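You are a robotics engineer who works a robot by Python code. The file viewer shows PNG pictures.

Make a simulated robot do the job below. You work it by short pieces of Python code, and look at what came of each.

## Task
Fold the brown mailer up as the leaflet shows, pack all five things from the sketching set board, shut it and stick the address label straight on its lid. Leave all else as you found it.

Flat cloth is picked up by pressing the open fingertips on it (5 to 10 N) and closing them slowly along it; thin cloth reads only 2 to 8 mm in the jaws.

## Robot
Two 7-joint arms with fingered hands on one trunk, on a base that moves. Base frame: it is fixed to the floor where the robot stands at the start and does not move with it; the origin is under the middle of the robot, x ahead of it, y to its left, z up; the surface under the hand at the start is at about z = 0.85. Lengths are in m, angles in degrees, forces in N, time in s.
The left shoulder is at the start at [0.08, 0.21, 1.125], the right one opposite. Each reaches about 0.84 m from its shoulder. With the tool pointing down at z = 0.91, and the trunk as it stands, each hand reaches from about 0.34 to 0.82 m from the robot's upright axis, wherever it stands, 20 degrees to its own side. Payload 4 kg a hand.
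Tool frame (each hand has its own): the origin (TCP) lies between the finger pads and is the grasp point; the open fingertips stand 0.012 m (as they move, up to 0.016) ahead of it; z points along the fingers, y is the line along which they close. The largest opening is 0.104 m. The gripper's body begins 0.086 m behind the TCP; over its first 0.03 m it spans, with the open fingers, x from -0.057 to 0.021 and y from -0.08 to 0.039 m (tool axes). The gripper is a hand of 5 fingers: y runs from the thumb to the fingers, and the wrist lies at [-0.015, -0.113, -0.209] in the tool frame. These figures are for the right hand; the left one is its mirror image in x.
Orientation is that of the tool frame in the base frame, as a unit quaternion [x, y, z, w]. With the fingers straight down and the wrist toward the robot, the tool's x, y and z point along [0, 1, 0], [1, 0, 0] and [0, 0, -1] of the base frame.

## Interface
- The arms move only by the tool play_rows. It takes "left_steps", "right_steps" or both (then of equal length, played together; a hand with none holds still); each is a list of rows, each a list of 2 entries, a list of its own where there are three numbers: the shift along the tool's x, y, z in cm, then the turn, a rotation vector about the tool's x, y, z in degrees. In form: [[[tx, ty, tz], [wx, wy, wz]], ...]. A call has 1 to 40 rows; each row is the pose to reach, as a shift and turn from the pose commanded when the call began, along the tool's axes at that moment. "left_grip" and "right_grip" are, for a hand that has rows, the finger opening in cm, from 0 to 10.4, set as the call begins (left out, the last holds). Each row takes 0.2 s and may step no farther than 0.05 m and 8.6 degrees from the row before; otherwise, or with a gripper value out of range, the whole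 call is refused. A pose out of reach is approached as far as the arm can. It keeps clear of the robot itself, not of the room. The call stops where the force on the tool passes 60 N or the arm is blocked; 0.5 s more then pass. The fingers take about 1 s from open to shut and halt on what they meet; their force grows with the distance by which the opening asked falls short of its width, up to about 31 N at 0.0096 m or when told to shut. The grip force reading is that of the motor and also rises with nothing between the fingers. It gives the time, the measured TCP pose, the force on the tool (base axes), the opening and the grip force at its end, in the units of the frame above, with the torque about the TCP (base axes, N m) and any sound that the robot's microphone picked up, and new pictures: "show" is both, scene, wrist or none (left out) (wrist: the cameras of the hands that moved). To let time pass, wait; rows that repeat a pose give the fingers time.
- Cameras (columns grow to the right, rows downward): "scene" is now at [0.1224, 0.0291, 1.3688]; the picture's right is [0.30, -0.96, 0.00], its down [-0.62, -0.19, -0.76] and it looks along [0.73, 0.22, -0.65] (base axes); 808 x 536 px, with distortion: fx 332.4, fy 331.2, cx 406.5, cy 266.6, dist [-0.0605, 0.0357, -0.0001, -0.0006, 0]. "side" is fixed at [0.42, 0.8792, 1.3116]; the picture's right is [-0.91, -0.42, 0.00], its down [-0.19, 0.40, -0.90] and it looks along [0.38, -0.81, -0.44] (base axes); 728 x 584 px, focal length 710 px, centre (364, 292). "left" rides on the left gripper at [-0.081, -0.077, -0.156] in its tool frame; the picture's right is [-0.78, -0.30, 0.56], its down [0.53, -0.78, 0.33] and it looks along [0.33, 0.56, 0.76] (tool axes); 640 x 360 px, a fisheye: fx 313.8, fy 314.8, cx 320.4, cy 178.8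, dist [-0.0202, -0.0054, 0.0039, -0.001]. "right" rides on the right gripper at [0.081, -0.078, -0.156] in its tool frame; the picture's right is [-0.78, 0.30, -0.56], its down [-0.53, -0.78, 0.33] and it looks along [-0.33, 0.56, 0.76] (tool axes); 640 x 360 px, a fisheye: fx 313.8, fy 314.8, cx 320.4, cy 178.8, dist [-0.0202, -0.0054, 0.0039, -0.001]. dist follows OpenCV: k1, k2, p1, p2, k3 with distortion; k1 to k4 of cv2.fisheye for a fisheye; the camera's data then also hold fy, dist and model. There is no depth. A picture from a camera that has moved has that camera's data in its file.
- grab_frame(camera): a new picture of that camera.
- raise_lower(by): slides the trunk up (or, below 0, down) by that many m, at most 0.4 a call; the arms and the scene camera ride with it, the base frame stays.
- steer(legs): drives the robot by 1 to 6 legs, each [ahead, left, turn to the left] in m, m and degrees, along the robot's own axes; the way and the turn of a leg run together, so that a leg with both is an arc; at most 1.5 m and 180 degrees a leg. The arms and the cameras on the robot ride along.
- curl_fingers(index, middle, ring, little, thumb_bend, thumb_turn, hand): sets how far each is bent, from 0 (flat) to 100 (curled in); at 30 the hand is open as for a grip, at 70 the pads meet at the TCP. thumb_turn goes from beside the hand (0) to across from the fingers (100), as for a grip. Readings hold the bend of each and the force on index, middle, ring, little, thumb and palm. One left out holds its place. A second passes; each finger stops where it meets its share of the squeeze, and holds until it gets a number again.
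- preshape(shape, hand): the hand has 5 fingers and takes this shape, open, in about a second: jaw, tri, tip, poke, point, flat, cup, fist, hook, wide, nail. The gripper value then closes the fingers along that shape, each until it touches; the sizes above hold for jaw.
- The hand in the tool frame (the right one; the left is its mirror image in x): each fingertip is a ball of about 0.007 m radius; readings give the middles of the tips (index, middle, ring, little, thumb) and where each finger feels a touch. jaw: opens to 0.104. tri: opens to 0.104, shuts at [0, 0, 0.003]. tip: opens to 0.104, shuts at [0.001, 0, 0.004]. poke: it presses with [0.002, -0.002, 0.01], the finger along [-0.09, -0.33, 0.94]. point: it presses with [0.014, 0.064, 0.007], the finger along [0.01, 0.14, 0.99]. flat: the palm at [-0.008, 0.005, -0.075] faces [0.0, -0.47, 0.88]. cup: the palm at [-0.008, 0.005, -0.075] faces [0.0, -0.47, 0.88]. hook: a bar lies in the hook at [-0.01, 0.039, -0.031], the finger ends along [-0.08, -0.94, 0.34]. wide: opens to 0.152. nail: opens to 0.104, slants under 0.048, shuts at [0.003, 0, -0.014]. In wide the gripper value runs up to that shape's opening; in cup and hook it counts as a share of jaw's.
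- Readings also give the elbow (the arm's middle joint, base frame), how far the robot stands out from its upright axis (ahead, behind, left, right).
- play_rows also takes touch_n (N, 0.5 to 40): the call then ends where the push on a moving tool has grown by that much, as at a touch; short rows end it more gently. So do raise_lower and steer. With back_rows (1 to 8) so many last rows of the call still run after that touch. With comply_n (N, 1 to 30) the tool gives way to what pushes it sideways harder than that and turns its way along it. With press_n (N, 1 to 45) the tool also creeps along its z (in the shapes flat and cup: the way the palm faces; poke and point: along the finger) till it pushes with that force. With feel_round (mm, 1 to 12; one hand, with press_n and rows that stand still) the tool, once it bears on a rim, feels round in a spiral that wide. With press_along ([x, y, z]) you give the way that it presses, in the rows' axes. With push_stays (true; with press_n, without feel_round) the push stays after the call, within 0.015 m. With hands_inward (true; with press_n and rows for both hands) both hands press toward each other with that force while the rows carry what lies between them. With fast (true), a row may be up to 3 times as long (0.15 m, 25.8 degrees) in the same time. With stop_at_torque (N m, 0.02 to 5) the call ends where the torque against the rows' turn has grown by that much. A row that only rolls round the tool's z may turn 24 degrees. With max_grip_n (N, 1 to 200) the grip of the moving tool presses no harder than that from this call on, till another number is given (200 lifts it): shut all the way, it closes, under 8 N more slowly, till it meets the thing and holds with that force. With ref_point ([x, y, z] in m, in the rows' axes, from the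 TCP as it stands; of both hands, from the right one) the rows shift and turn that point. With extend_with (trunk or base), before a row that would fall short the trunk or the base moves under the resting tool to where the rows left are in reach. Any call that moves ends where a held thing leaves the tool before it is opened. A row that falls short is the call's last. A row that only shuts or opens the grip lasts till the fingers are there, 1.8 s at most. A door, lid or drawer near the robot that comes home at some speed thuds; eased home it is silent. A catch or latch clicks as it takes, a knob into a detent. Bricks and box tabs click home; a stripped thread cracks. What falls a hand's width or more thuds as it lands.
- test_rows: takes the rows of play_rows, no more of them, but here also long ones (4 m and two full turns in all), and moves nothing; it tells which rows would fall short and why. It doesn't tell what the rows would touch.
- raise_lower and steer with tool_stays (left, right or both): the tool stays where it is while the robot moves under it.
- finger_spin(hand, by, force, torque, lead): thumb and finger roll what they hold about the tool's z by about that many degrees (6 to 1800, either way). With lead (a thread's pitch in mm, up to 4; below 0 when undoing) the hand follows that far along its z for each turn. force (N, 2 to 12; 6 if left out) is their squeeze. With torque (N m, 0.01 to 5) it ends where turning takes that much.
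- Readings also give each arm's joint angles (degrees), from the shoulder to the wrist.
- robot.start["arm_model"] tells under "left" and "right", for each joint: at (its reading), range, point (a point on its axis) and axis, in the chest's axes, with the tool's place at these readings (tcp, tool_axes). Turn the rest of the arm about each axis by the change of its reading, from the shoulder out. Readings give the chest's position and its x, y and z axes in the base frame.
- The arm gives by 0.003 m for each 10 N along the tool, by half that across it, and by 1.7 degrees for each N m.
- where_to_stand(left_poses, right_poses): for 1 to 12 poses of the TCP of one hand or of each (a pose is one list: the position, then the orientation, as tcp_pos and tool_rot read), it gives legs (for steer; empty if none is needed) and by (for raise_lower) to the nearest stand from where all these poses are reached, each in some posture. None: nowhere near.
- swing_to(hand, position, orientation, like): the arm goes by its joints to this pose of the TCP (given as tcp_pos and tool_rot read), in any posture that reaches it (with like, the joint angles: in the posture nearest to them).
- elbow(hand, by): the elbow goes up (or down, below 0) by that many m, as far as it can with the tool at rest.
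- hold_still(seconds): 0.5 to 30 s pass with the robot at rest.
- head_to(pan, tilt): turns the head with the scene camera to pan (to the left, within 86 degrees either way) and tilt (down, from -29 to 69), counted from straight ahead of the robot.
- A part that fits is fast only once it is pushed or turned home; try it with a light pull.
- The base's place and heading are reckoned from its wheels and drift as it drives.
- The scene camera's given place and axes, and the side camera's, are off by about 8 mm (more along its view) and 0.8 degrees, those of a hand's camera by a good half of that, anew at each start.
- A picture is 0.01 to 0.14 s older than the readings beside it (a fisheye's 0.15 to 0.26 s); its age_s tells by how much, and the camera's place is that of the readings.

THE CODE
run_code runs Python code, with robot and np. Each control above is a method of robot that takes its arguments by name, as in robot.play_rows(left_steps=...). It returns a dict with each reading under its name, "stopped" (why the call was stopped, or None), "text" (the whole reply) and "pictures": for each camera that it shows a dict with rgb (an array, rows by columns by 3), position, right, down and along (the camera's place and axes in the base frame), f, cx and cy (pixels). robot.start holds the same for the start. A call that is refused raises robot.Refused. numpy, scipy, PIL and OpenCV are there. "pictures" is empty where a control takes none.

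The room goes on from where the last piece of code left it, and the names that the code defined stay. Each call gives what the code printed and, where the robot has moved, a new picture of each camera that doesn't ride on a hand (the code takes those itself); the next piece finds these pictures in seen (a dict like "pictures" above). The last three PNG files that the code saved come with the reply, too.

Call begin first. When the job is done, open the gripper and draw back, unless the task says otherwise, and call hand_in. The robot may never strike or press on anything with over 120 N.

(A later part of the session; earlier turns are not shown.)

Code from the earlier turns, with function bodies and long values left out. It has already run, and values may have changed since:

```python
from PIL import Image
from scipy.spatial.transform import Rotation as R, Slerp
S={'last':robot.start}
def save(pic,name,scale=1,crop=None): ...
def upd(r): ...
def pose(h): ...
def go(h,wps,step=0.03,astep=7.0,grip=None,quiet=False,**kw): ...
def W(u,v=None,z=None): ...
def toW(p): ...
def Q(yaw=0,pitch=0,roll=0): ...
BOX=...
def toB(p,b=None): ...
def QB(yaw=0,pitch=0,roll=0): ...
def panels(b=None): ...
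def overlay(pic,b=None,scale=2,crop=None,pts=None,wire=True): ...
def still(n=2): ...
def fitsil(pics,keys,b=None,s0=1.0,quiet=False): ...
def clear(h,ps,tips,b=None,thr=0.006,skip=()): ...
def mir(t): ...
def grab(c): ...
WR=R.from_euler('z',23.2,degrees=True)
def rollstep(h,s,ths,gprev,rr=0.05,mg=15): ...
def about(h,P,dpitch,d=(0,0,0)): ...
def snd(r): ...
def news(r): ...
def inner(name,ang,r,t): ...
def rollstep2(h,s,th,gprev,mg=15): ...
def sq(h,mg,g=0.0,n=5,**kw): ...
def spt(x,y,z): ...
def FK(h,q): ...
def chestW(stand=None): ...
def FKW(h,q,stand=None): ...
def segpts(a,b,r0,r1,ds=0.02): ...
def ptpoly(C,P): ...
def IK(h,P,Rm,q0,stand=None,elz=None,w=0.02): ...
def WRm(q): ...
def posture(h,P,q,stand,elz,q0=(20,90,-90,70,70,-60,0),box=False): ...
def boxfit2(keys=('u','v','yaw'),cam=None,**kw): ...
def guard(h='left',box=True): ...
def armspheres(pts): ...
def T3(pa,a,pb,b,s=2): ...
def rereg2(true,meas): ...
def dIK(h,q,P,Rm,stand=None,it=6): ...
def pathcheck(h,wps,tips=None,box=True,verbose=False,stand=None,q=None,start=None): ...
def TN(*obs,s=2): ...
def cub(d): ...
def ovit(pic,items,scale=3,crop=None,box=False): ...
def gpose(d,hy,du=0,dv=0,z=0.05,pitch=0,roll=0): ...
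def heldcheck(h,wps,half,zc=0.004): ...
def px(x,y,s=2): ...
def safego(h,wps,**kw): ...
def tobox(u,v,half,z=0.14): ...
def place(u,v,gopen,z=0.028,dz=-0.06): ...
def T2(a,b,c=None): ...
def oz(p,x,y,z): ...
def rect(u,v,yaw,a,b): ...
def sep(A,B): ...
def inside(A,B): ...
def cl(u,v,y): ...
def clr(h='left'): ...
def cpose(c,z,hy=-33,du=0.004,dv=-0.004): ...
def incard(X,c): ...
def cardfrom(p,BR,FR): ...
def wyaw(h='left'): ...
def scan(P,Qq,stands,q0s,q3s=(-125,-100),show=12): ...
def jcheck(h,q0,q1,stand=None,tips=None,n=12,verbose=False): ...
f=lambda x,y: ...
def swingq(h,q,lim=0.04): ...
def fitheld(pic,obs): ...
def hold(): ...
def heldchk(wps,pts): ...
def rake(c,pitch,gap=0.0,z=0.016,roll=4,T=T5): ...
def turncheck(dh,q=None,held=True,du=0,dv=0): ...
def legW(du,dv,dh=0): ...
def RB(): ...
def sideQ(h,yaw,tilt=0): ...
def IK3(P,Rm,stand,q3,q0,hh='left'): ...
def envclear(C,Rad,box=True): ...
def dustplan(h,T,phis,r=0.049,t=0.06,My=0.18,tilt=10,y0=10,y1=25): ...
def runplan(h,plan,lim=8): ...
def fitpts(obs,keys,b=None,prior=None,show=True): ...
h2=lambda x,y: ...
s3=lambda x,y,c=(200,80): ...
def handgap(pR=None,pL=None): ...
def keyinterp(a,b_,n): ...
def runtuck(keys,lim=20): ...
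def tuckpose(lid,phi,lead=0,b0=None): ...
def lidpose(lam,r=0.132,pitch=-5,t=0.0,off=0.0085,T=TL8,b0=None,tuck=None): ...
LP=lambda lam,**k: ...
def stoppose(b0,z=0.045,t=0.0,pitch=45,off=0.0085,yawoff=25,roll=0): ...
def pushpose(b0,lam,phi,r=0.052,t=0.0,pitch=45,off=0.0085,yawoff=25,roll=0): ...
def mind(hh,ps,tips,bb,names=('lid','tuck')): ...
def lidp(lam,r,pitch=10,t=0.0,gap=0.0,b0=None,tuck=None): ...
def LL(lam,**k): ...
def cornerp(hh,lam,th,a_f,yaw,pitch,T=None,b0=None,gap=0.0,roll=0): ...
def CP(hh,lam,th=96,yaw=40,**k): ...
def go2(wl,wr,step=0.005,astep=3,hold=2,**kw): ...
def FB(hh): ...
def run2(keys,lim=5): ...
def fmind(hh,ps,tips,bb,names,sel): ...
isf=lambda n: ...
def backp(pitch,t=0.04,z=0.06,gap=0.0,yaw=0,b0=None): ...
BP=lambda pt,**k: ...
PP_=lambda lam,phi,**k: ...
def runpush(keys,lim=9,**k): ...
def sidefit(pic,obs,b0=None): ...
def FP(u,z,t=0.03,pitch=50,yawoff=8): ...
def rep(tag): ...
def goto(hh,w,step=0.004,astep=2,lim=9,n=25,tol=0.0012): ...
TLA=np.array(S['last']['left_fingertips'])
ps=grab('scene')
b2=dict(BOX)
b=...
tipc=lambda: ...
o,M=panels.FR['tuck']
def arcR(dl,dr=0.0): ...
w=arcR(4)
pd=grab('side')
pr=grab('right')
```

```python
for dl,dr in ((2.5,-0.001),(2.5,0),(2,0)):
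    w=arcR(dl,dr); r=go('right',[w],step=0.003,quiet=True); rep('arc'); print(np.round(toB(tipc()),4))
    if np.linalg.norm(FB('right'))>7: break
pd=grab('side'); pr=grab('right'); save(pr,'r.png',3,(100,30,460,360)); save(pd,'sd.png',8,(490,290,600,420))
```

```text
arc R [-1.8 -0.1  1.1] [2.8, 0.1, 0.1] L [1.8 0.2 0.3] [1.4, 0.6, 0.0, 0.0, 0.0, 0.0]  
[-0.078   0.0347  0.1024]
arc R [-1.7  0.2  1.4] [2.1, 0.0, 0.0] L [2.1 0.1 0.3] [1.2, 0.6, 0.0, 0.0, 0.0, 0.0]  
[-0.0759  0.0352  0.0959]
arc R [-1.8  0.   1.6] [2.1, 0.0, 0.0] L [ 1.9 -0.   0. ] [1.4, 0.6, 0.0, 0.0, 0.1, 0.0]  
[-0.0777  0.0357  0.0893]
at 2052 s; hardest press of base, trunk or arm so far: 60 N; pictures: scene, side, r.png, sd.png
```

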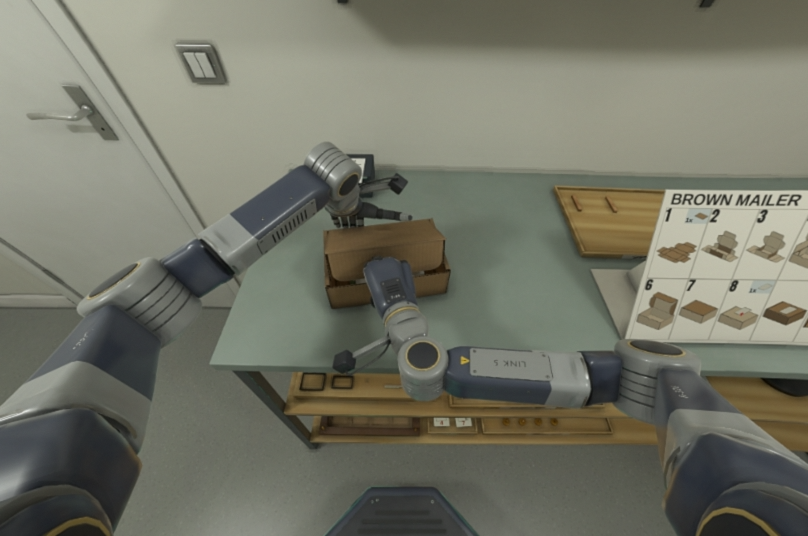

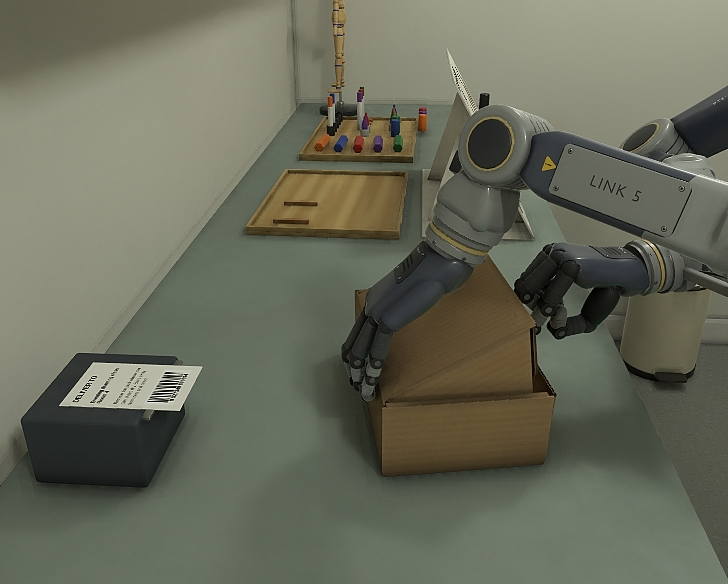

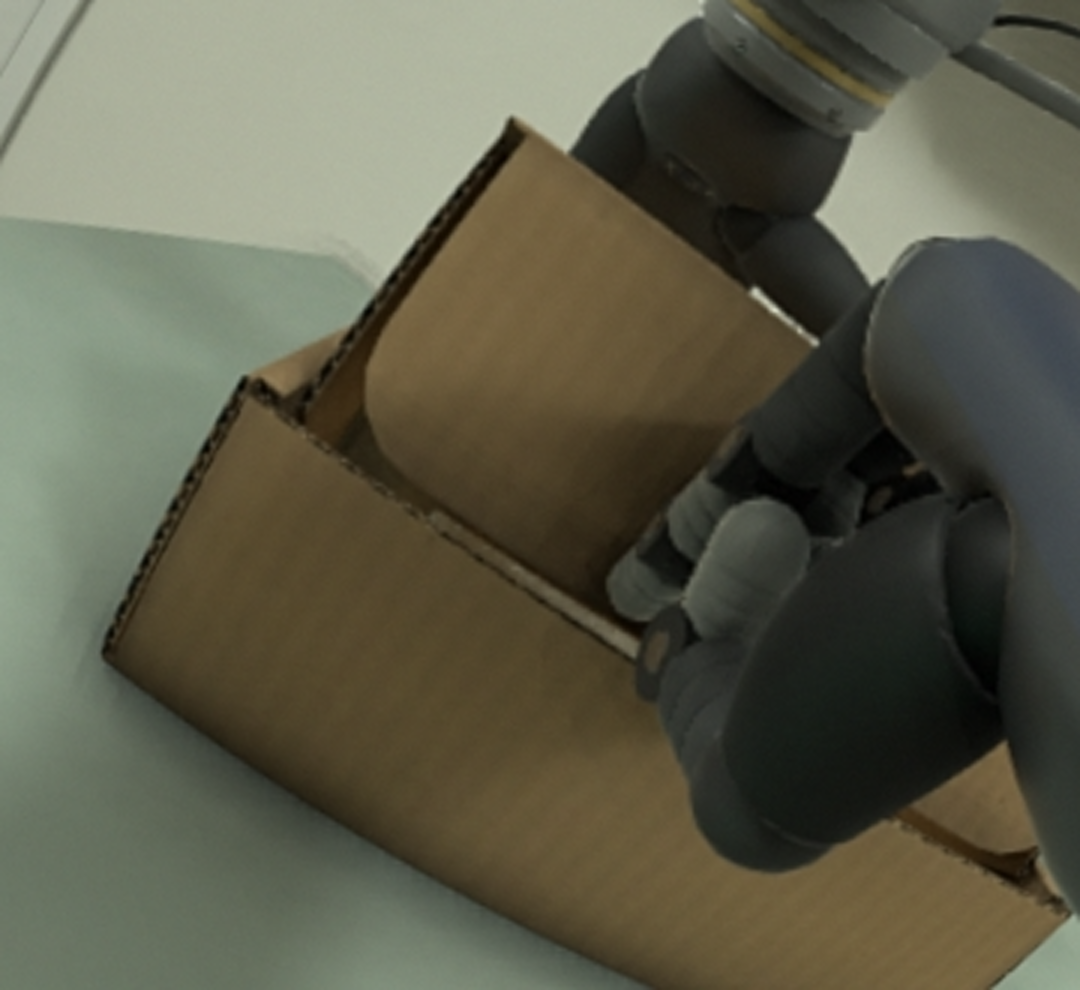

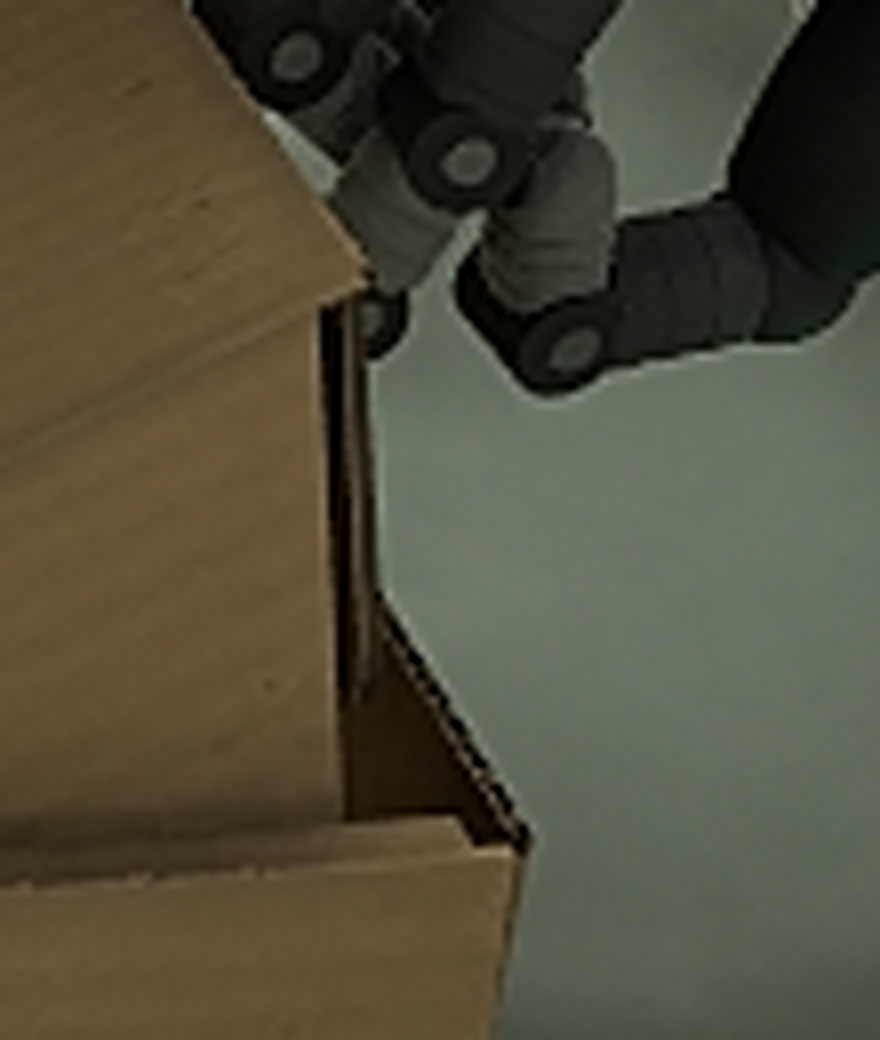

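```python
TLA=np.array(S['last']['left_fingertips'])
def lamthumb(w):
    c=toB(w[0]+w[1].apply(TLA[4])); du,dz=0.08-c[0],c[2]-0.0775; return np.degrees(np.arctan2(du,dz)+np.arcsin(0.009/np.hypot(du,dz)))
cur=fmind('left',pose('left'),TLA,BOX,('back',),isf); print(cur,lamthumb(pose('left')))
for pt in (-5,0,4,8,11):
    w=BP(pt,gap=cur[0],yaw=-8); print(pt,round(lamthumb(w),1),handgap(pL=w),fmind('left',w,TLA,{**BOX,'lid':lamthumb(w),'tuck':100},('lid','tuck'),lambda n:not isf(n) and n!='thumb3'))
pts=[p for p in np.arange(-10,14,0.5) if lamthumb(BP(p,gap=cur[0],yaw=-8))>=69.5]; pt=pts[0]; print('pitch',pt)
wps=[BP(p,gap=cur[0],yaw=-8) for p in np.linspace(-9,pt,5)]
if handgap(pL=wps[-1])[0]>0.012:
    r=go('left',wps,step=0.003,astep=1.2); rep('down')
pd=grab('side'); pr=grab('right'); save(pr,'r.png',3,(100,30,460,360)); save(pd,'sd.png',8,(490,290,600,420))
```

```text
(-0.0025, 'back/index3') 48.24246062670778
-5 56.9 (0.059, 'thumb1', 'middle1') (0.0007, 'lid/thumb2')
0 61.7 (0.052, 'thumb1', 'middle1') (0.0005, 'lid/thumb2')
4 65.5 (0.038, 'cam', 'ring1') (0.0003, 'lid/thumb2')
8 69.3 (0.025, 'cam', 'ring1') (0.0, 'lid/thumb2')
11 72.2 (0.015, 'cam', 'ring1') (-0.0001, 'lid/thumb2')
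pitch 8.5
t=2056.3 stop=None
 left: tcpW=[0.1    0.1735 0.0553] F=[ 4.  -0.4  2.8] w=0.1499 ff=[2.2, 0.0, 0.1, 0.0, 2.7, 0.1] q=[28, 60, -79, 80, 21, -66, 57] elW=[-0.22  0.43  0.22]
down R [-2.1 -0.1  0.1] [2.0, 0.0, 0.0] L [ 3.3 -0.3  2.8] [2.0, 0.0, 0.1, 0.0, 0.4, 0.0] stopped in row 2 (left hand): the held thing left the tool; the commanded pose is now the measured one
at 2057 s; hardest press of base, trunk or arm so far: 60 N; pictures: scene, side, r.png, sd.png
```

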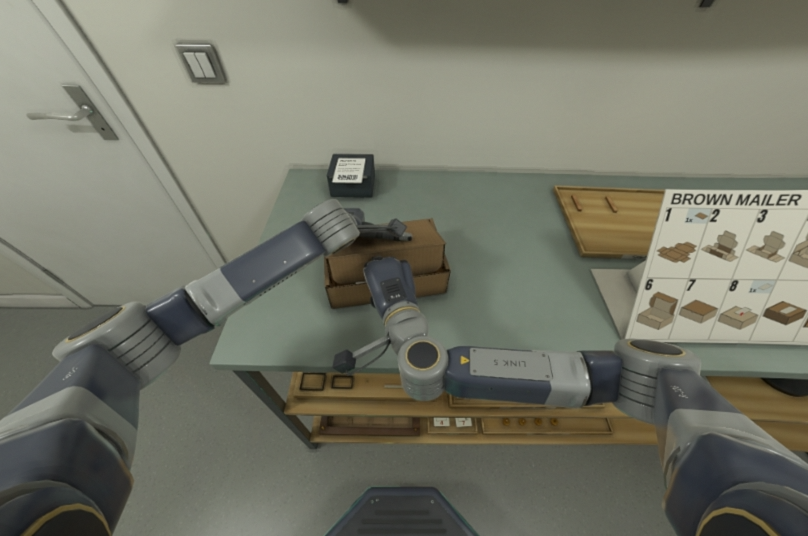

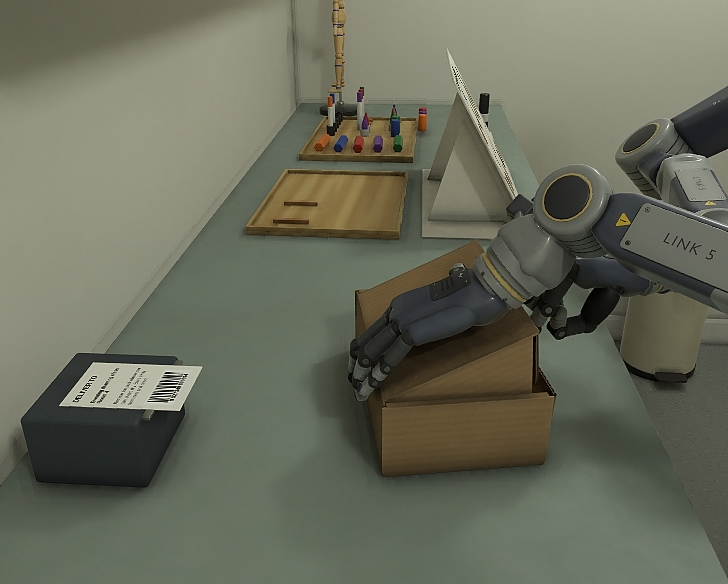

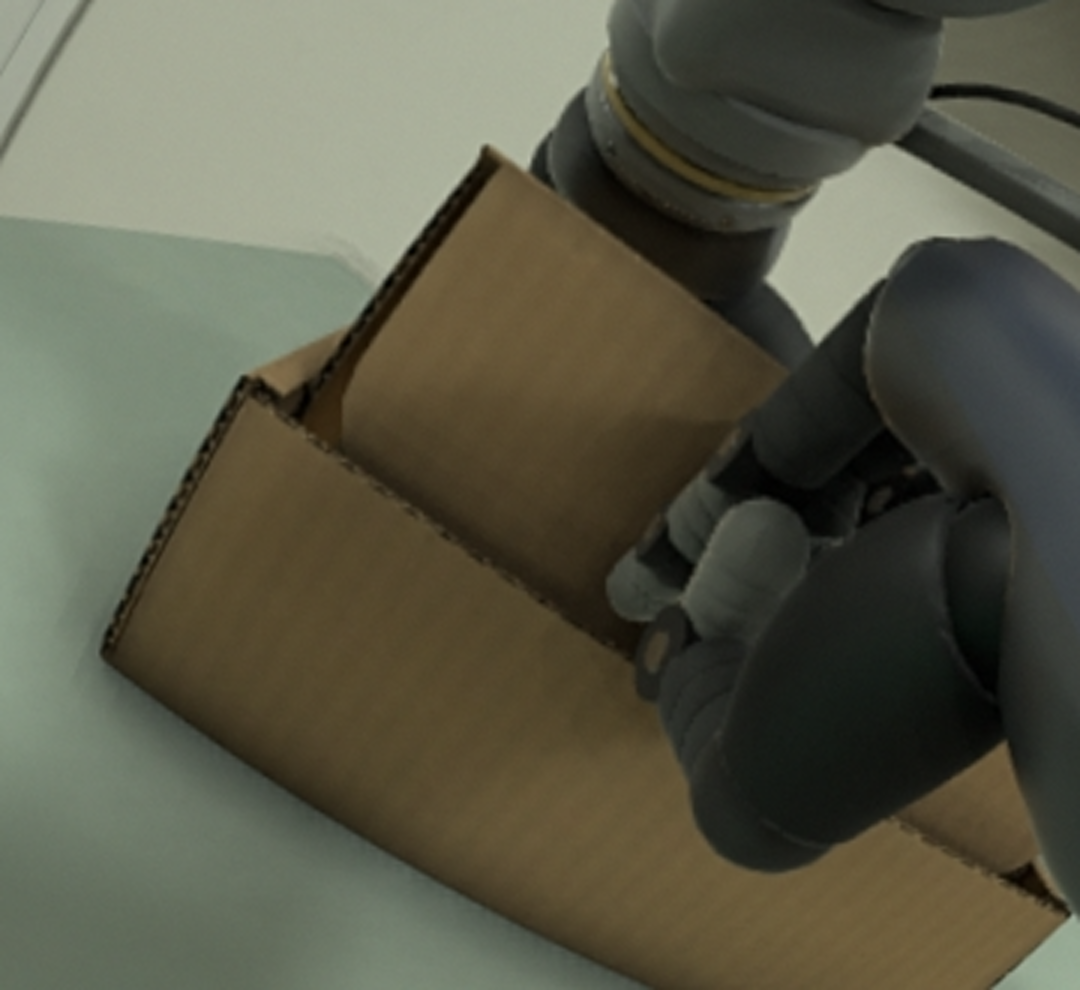

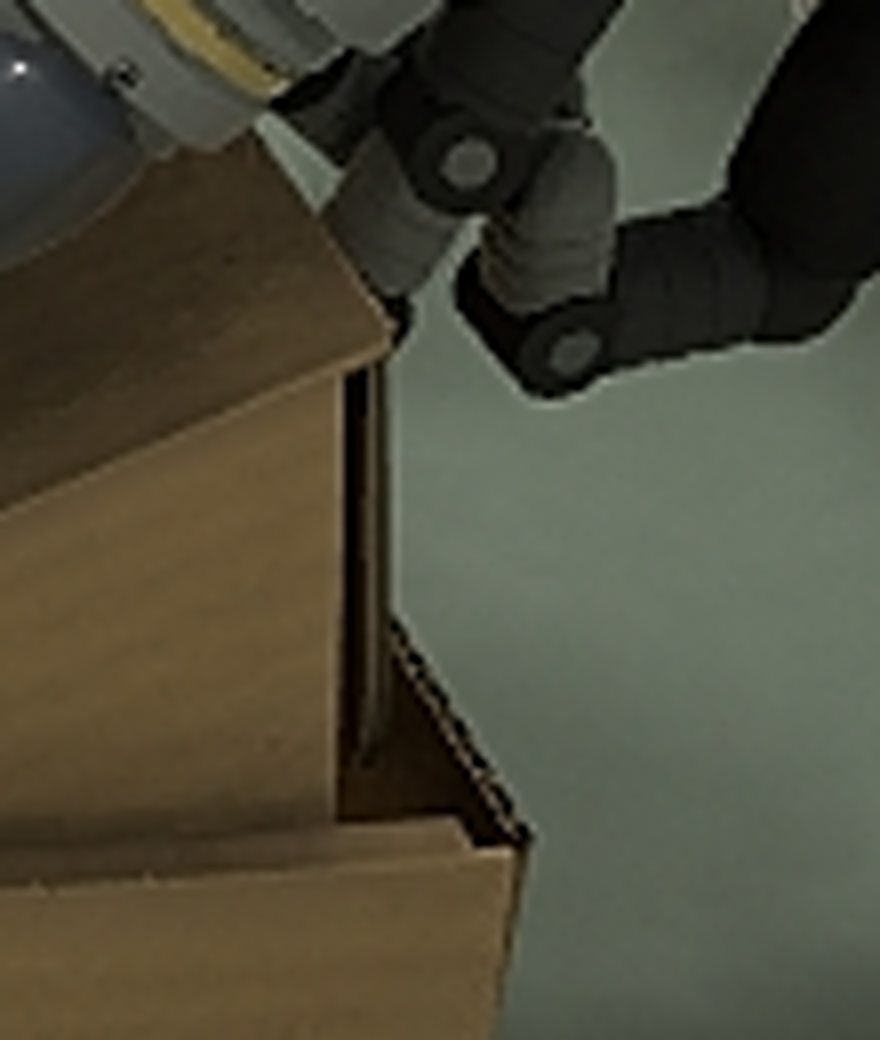

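```python
pc,qc=pose('right'); goto('right',(pc+RB().apply([-0.03,0,0.006]),qc),step=0.031,n=8,tol=0.003); rep('out')
pd=grab('side'); pr=grab('right'); save(pr,'r.png',3,(100,30,460,360)); save(pd,'sd.png',8,(490,290,600,420)); print(np.round(toB(tipc()),4))
```

```text
out R [-0.  -0.   0.3] [0.1, 0.0, 0.0] L [0.8 0.  0.6] [0.7, 0.1, 0.1, 0.0, 0.0, 0.0]  
[-0.1107  0.0372  0.0933]
at 2060 s; hardest press of base, trunk or arm so far: 60 N; pictures: scene, side, r.png, sd.png
```

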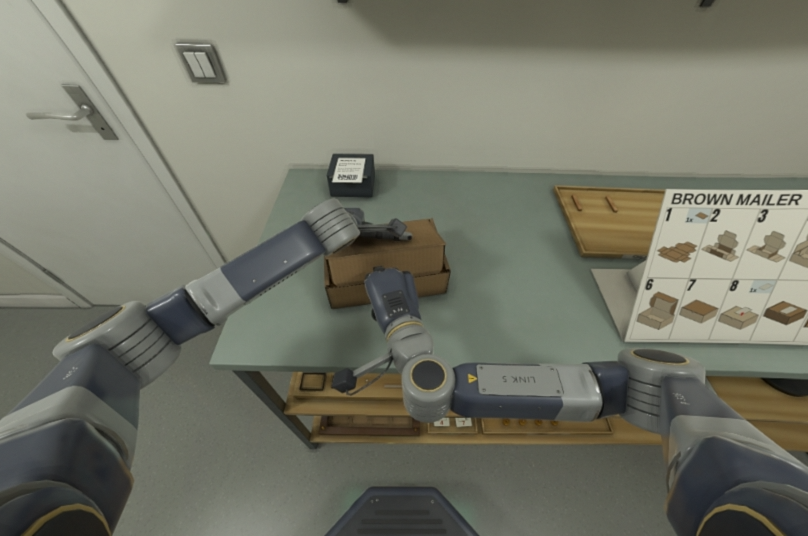

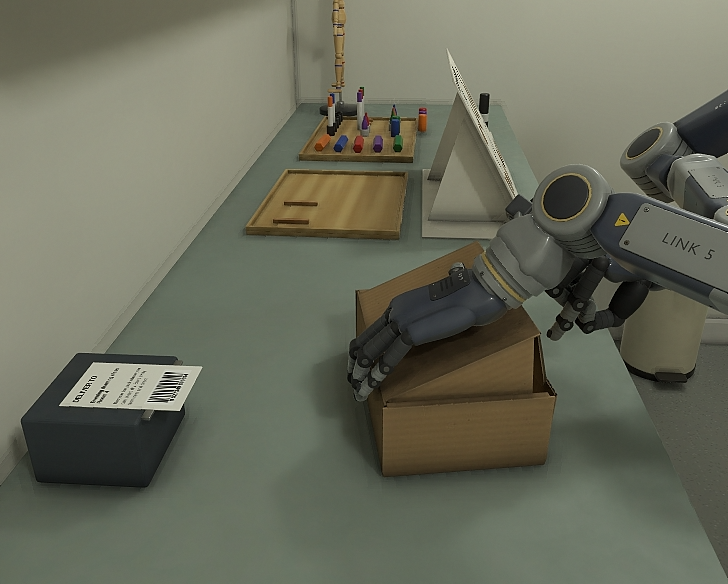

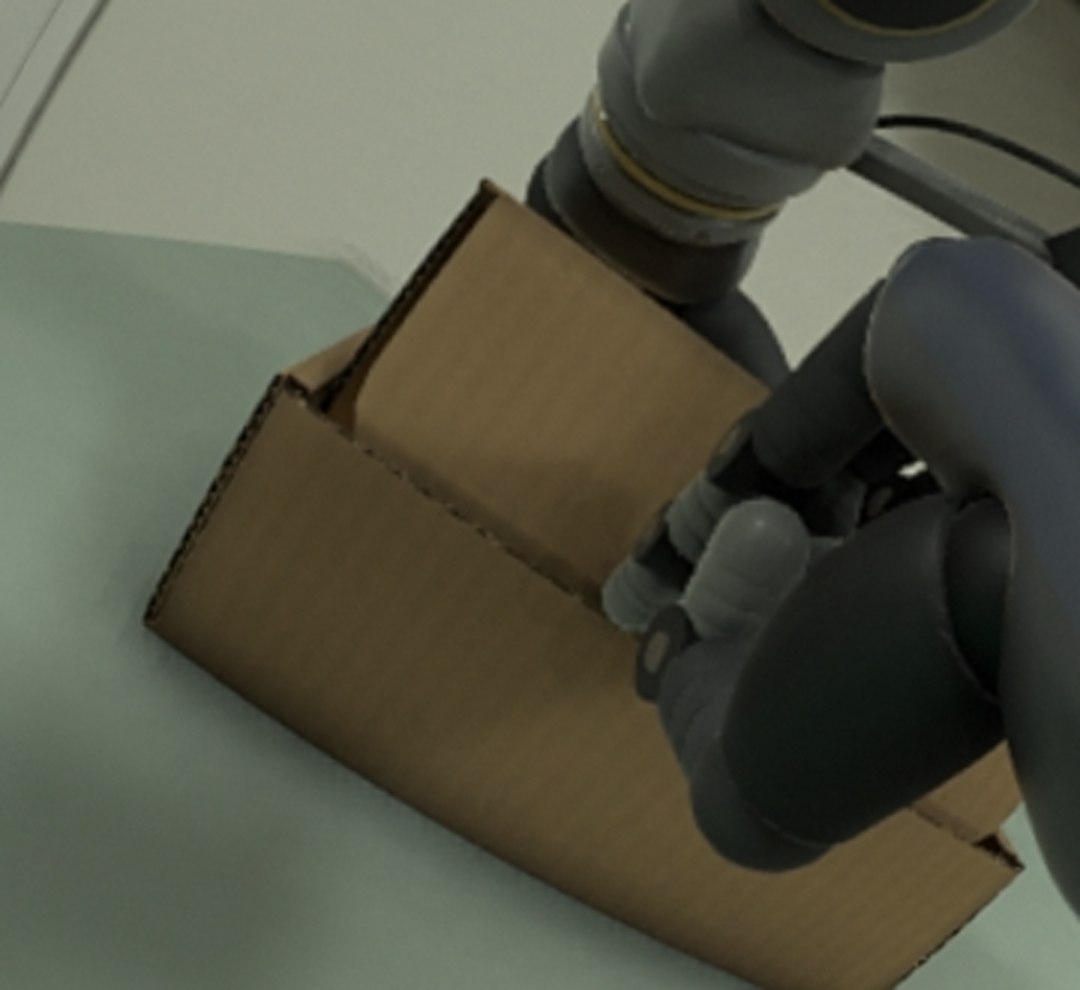

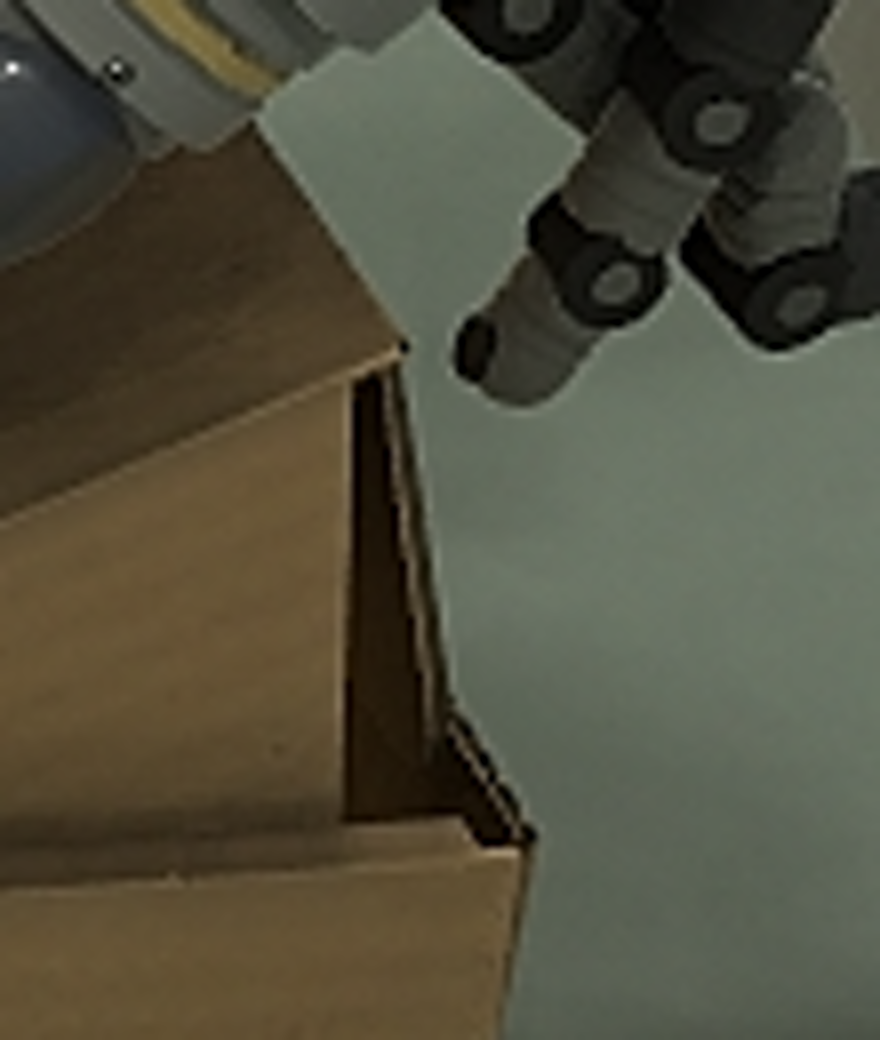

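```python
BOX.update(lid=66.5,tuck=96)
pc,qc=pose('right'); safego('right',[(pc+RB().apply([-0.01,-0.06,0.01]),qc),(W(-0.09,-0.03,0.16),Q(12,35))],lim=0.015,step=0.02); clr('right'); print(handgap())
for pt in (12,16,20,24):
    w=BP(pt,gap=0.002,yaw=-8); print(pt,round(lamthumb(w),1),handgap(pL=w),clear('left',w,TLA,{**BOX,'lid':lamthumb(w),'tuck':92},thr=0.012))
wps=[BP(p,gap=0.002,yaw=-8) for p in (10,13,16,19,21)]
m,q,e=pathcheck('left',wps,box=False)
r=go('left',wps,step=0.003,astep=1.2,touch_n=8); rep('down')
pd=grab('side'); pr=grab('right'); save(pr,'r.png',2); save(pd,'sd.png',4,(340,260,640,490))
```

```text
path {'box': [0.161, 0.028]} err 0.0 q [63, 71, -117, 133, -14, -62, 85] el [-0.36 -0.38  0.28]
 at [-0.0899 -0.0304  0.158 ] [63, 71, -118, 134, -16, -62, 87]  
arm clear {} [63, 71, -118, 134, -16, -62, 87]
(0.12, 'cam', 'middle1')
12 72.5 (0.118, 'cam', 'index2') ['back/index2:2', 'lid/thumb2:-0']
16 76.6 (0.113, 'cam', 'index2') ['back/index2:2', 'lid/thumb2:-0']
20 80.9 (0.108, 'cam', 'index3') ['back/index2:2', 'lid/thumb2:-1']
24 85.2 (0.106, 'cam', 'index3') ['back/index2:2', 'lid/thumb2:-1']
path {} err 0.0 q [31, 53, -84, 81, 1, -57, 67] el [-0.24  0.44  0.19]
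t=2063.3 stop=stopped in row 3 (left hand): the held thing left the tool; the commanded pose is now the measured one
 left: tcpW=[0.1011 0.1728 0.0564] F=[ 0.3 -0.5  0. ] w=0.149 ff=[0.1, 0.0, 0.1, 0.0, 1.3, 0.0] q=[28, 59, -79, 80, 21, -66, 57] elW=[-0.22  0.43  0.22]
down R [ 0.3 -0.   0. ] [0.0, 0.1, 0.0] L [0.5 0.1 0.6] [0.3, 0.0, 0.0, 0.0, 0.3, 0.0]
at 2064 s; hardest press of base, trunk or arm so far: 60 N; pictures: scene, side, r.png, sd.png
```

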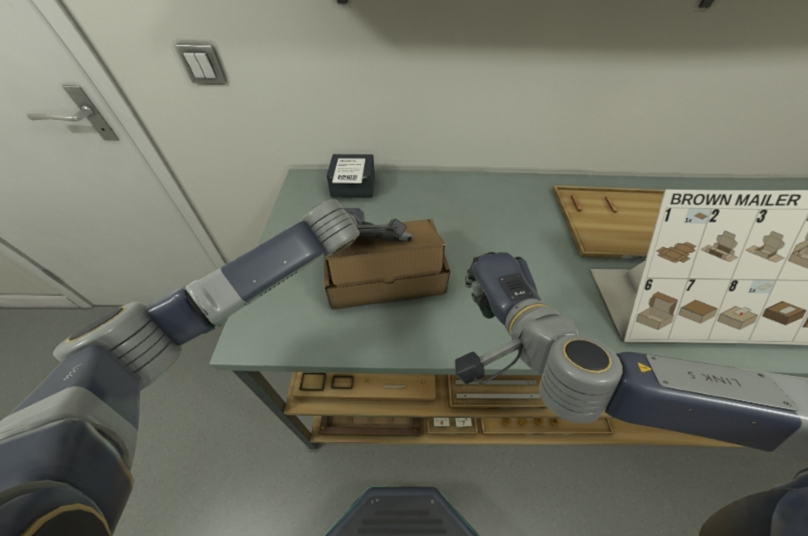

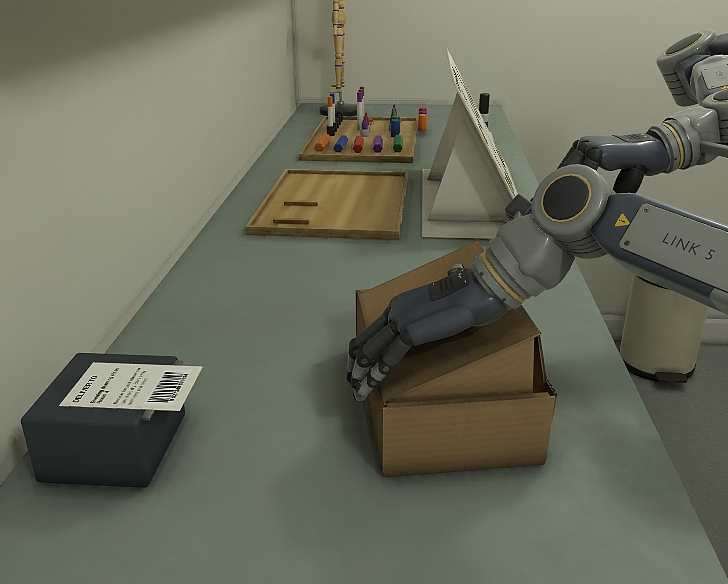

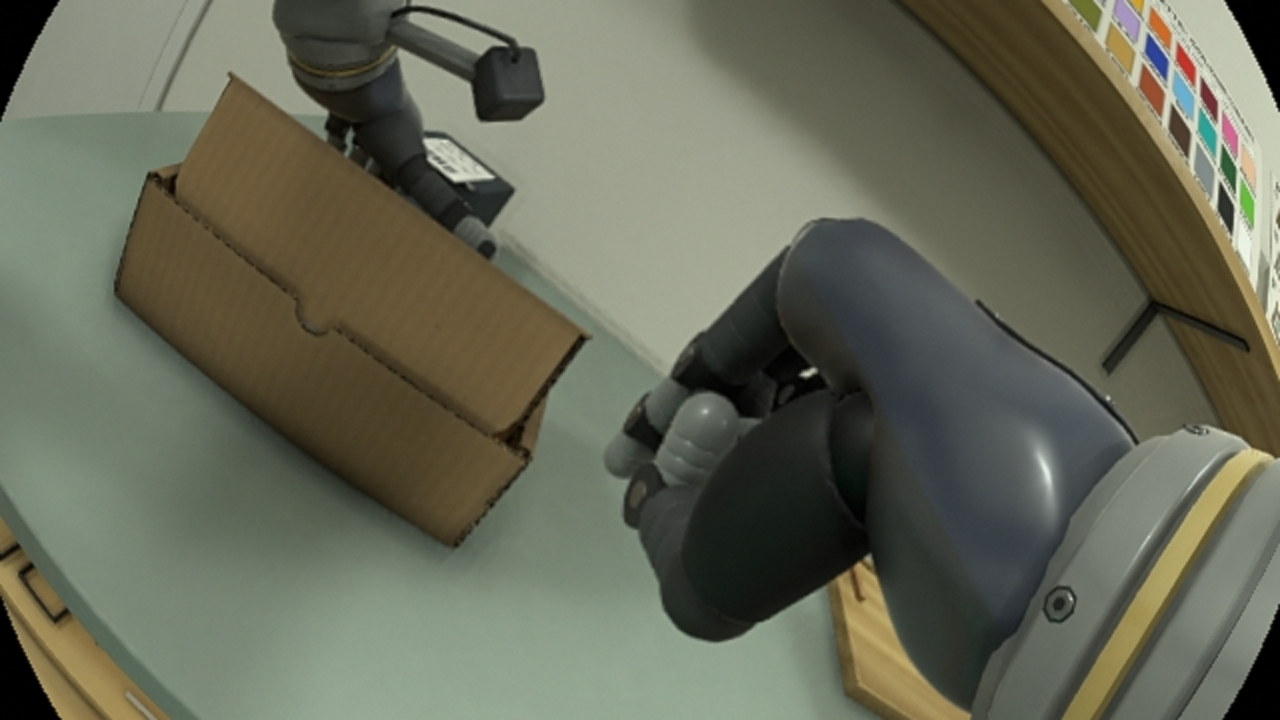

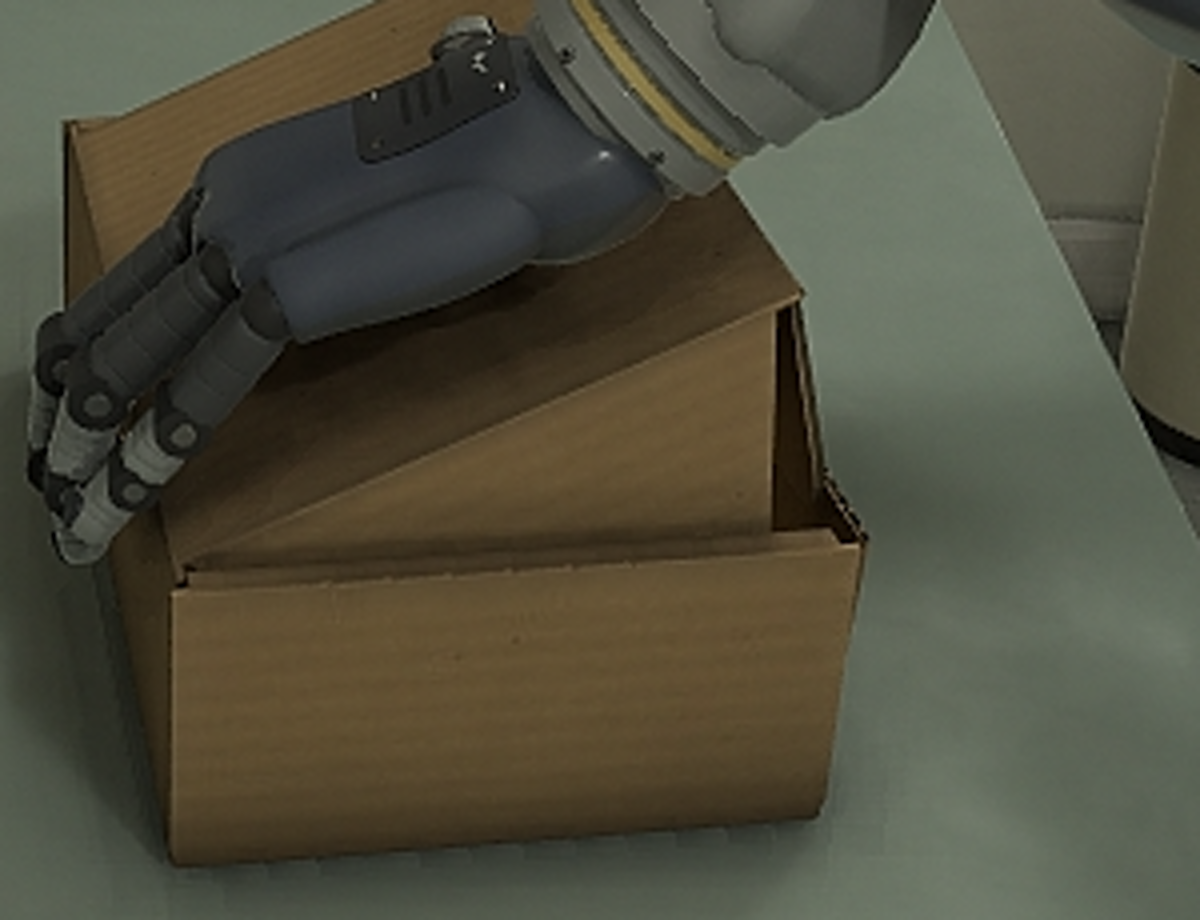

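```python
pc,qc=pose('left'); goto('left',(pc+RB().apply([0.012,0,0.012]),qc),step=0.02,n=6,tol=0.003)
pc,qc=pose('left'); go('left',[(pc+RB().apply([0.004,0,0.05]),QB(-8,2))],step=0.015,quiet=True)
TLA=np.array(S['last']['left_fingertips'])
w=lidp(66.5,0.125,5,t=-0.005,gap=0.012,tuck=96)[0]
safego('left',[(w[0]+RB().apply([0.03,0,0.02]),w[1]),w],lim=0.004,step=0.02)
ps=grab('scene'); pr=grab('right'); b=dict(BOX); fitsil([ps,pr],['u','v','yaw','lid'],b)
ok=runplan('left',[lidp(l,0.125,5,t=-0.005,tuck=92) for l in (68,72,76,80,84,87)],lim=9)
pd=grab('side'); pr=grab('right'); save(pr,'r.png',2); save(pd,'sd.png',4,(340,260,640,490))
```

```text
path {'box': [0.098, 0.014]} err 0.0 q [15, 68, -75, 97, 26, -100, 77] el [-0.18  0.38  0.26]
 at [-0.0094  0.0994  0.1454] [15, 67, -75, 98, 26, -100, 77]  
sil {'u': 0.069, 'v': 0.1155, 'yaw': 6.8, 'lid': 66.1}
{'lid': 68, 'dL': 89, 'dR': 89, 'tuck': 92} F [0.3 0.6 2.7] [0.7, 1.8, 0.1, 0.0, 0.1, 0.0] other [-0.16  0.   -0.02]  
{'lid': 72, 'dL': 89, 'dR': 89, 'tuck': 92} F [0.7 0.6 2.3] [0.5, 1.9, 0.1, 0.0, 0.0, 0.0] other [ 0.21 -0.04 -0.15]  
{'lid': 76, 'dL': 89, 'dR': 89, 'tuck': 92} F [ 0.2 -0.6  1.9] [0.0, 1.7, 0.1, 0.0, 0.1, 0.1] other [-0.35 -0.14  0.19]  
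{'lid': 80, 'dL': 89, 'dR': 89, 'tuck': 92} F [ 0.3 -0.6  2. ] [0.1, 2.0, 0.1, 0.0, 0.0, 0.0] other [-0.13 -0.24 -0.05]  
{'lid': 84, 'dL': 89, 'dR': 89, 'tuck': 92} F [0.5 0.5 2.2] [0.1, 1.7, 0.0, 0.1, 0.0, 0.0] other [-0.22 -0.29 -0.01]  
{'lid': 87, 'dL': 89, 'dR': 89, 'tuck': 92} F [ 0.7 -0.7  2. ] [0.0, 1.6, 0.0, 0.0, 0.1, 0.0] other [ 0.23 -0.13 -0.05]
at 2078 s; hardest press of base, trunk or arm so far: 60 N; pictures: scene, side, r.png, sd.png
```

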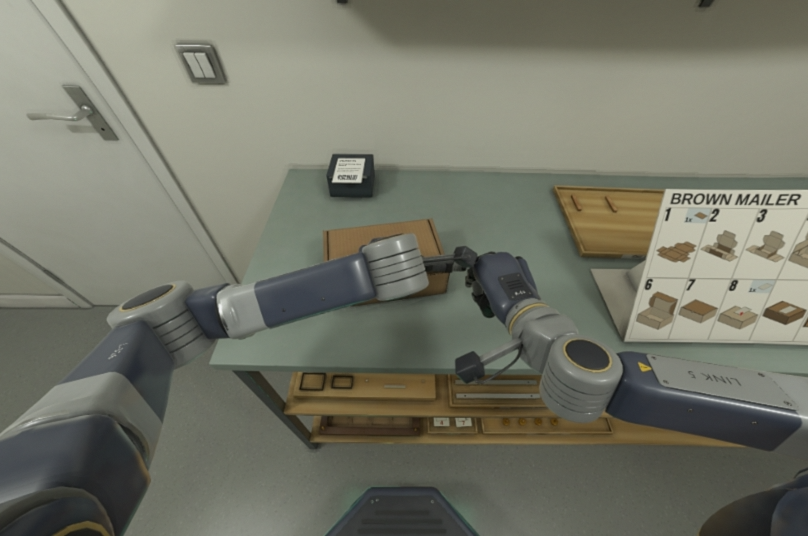

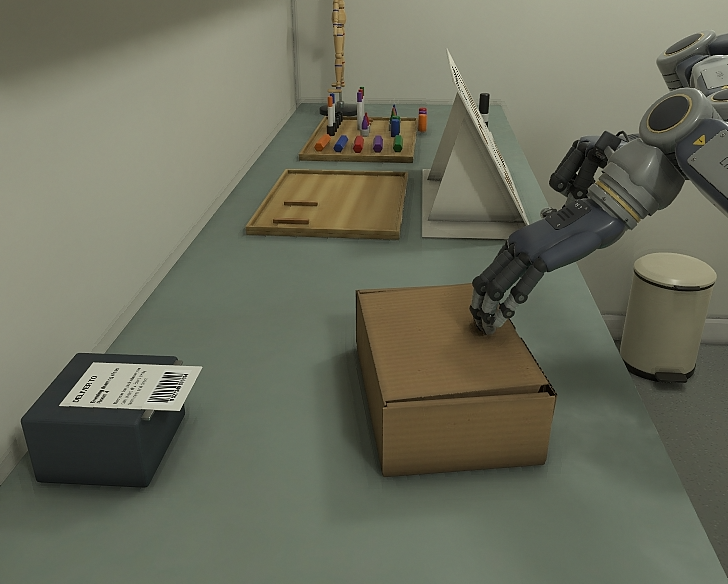

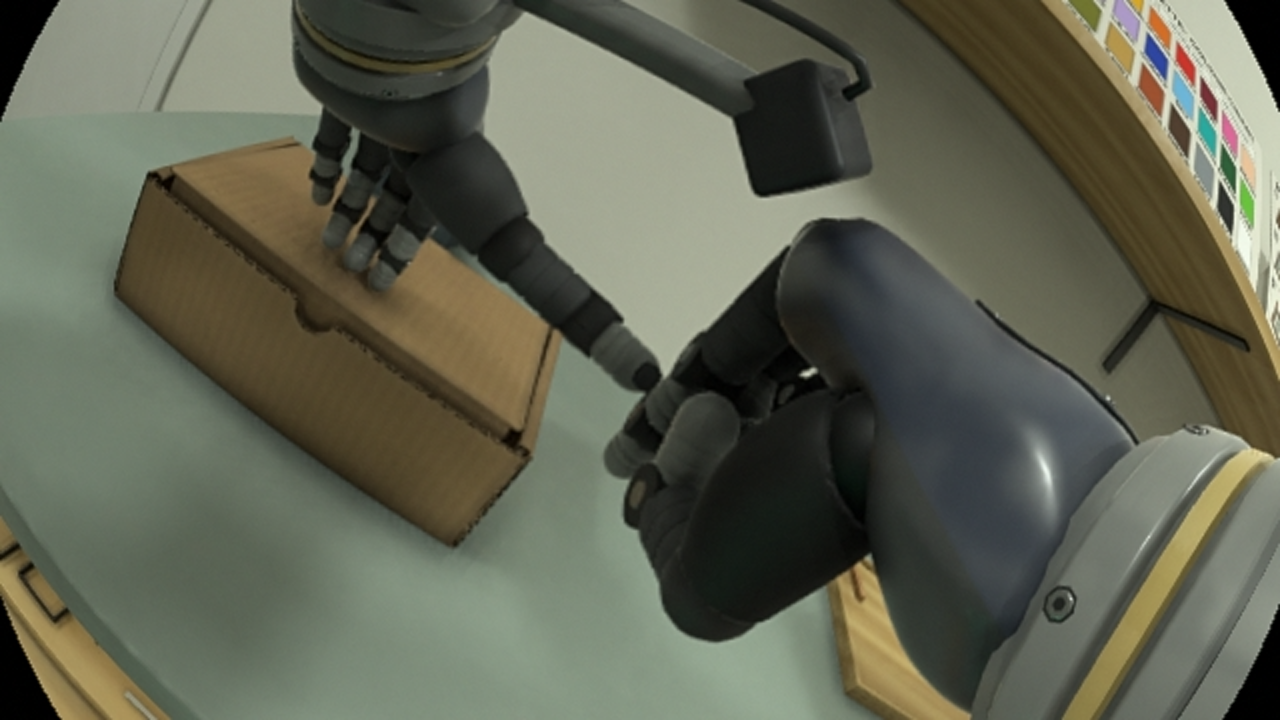

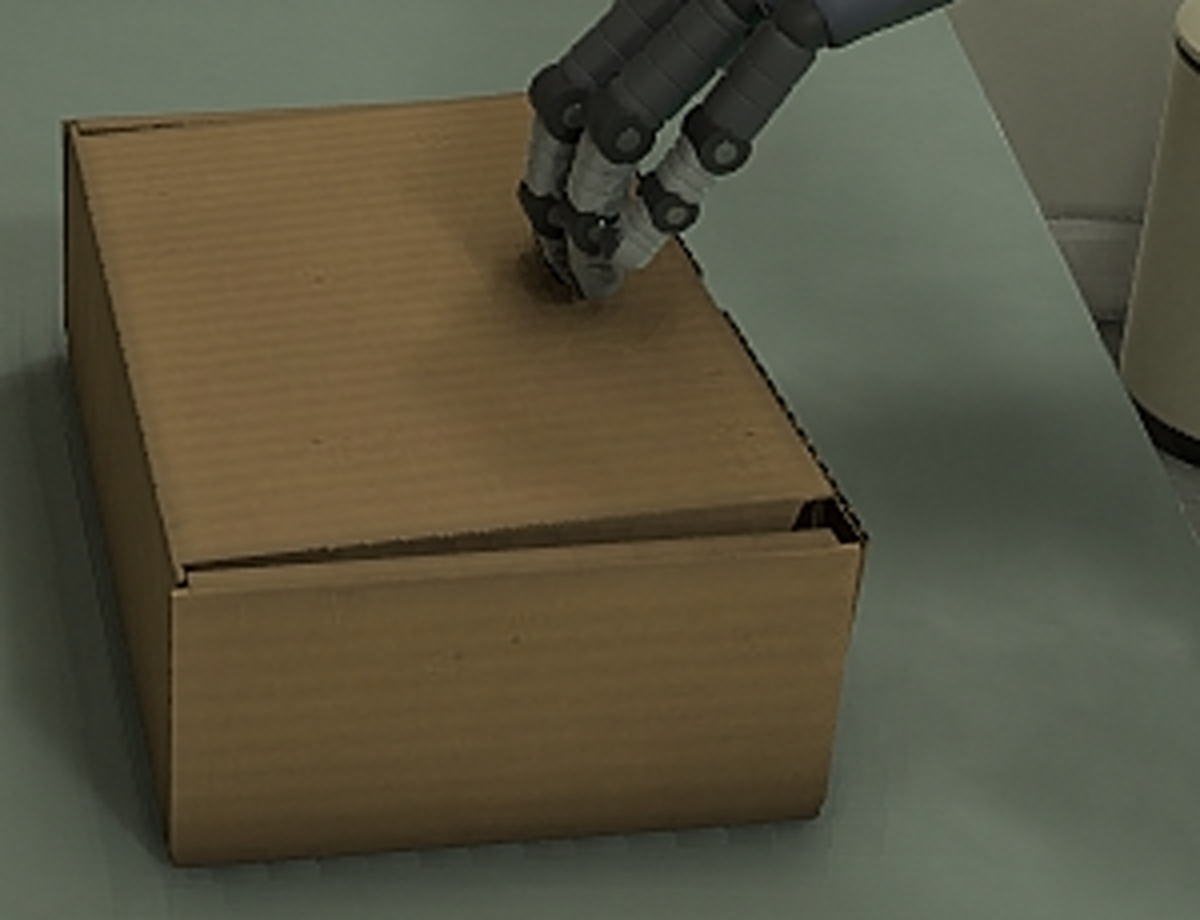

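```python
print(handgap())
pc,qc=pose('left')
for i in range(1,9):
    r=go('left',[(pc+[0,0,-0.002*i],qc)],step=0.002,quiet=True); hd=r.get('heard'); r=upd(robot.play_rows(left_steps=still(2)))
    z=toW(pose('left')[0]+pose('left')[1].apply(r['left_fingertips'][1]))[2]; print(i,round(z,4),FB('left'),r['left_finger forces'],hd or '',r.get('heard') or '')
    if FB('left')[2]>7: break
r=upd(robot.hold_still(seconds=12)); print(FB('left'),r.get('heard'))
pd=grab('side'); save(pd,'sd0.png',4,(340,260,640,490))
pc,qc=pose('left'); r=go('left',[(pc+[0,0,0.012],qc)],step=0.002,quiet=True); print(r.get('heard')); go('left',[(pc+WR.apply([0,0.03,0.07]),qc)],step=0.015)
r=upd(robot.hold_still(seconds=3))
pd=grab('side'); pr=grab('right'); save(pr,'r.png',2); save(pd,'sd.png',4,(340,260,640,490))
```

```text
(-0.002, 'cam', 'palm')
1 0.0915 [ 0.6 -0.1  1.6] [0.0, 1.5, 0.0, 0.0, 0.0, 0.1]  
2 0.0926 [0.6 0.4 2. ] [0.0, 1.6, 0.0, 0.0, 0.1, 0.1]  
3 0.0879 [-0.2 -0.1  1.9] [0.1, 1.6, 0.0, 0.0, 0.0, 0.1]  
4 0.0861 [ 0.7 -0.7  1.7] [0.1, 1.7, 0.0, 0.0, 0.1, 0.0]  
5 0.0846 [-0.6 -0.3  2.1] [0.1, 1.8, 0.0, 0.0, 0.0, 0.1]  
6 0.0844 [-0.6  0.3  4.2] [0.0, 3.7, 0.0, 0.0, 0.0, 0.1]  
7 0.0857 [-2.2  1.9  9.8] [0.0, 10.3, 0.0, 0.0, 0.0, 0.1]  
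[-2.   1.7 10.2] None
None
t=2100.4 stop=None
 left: tcpW=[-0.027   0.126   0.1519] F=[ 0.6 -0.2  0. ] w=0.1483 ff=[0.0, 0.0, 0.0, 0.0, 0.1, 0.1] q=[21, 67, -76, 105, 26, -102, 77] elW=[-0.19  0.41  0.25]
at 2103 s; hardest press of base, trunk or arm so far: 60 N; pictures: scene, side, sd0.png, r.png, sd.png
```

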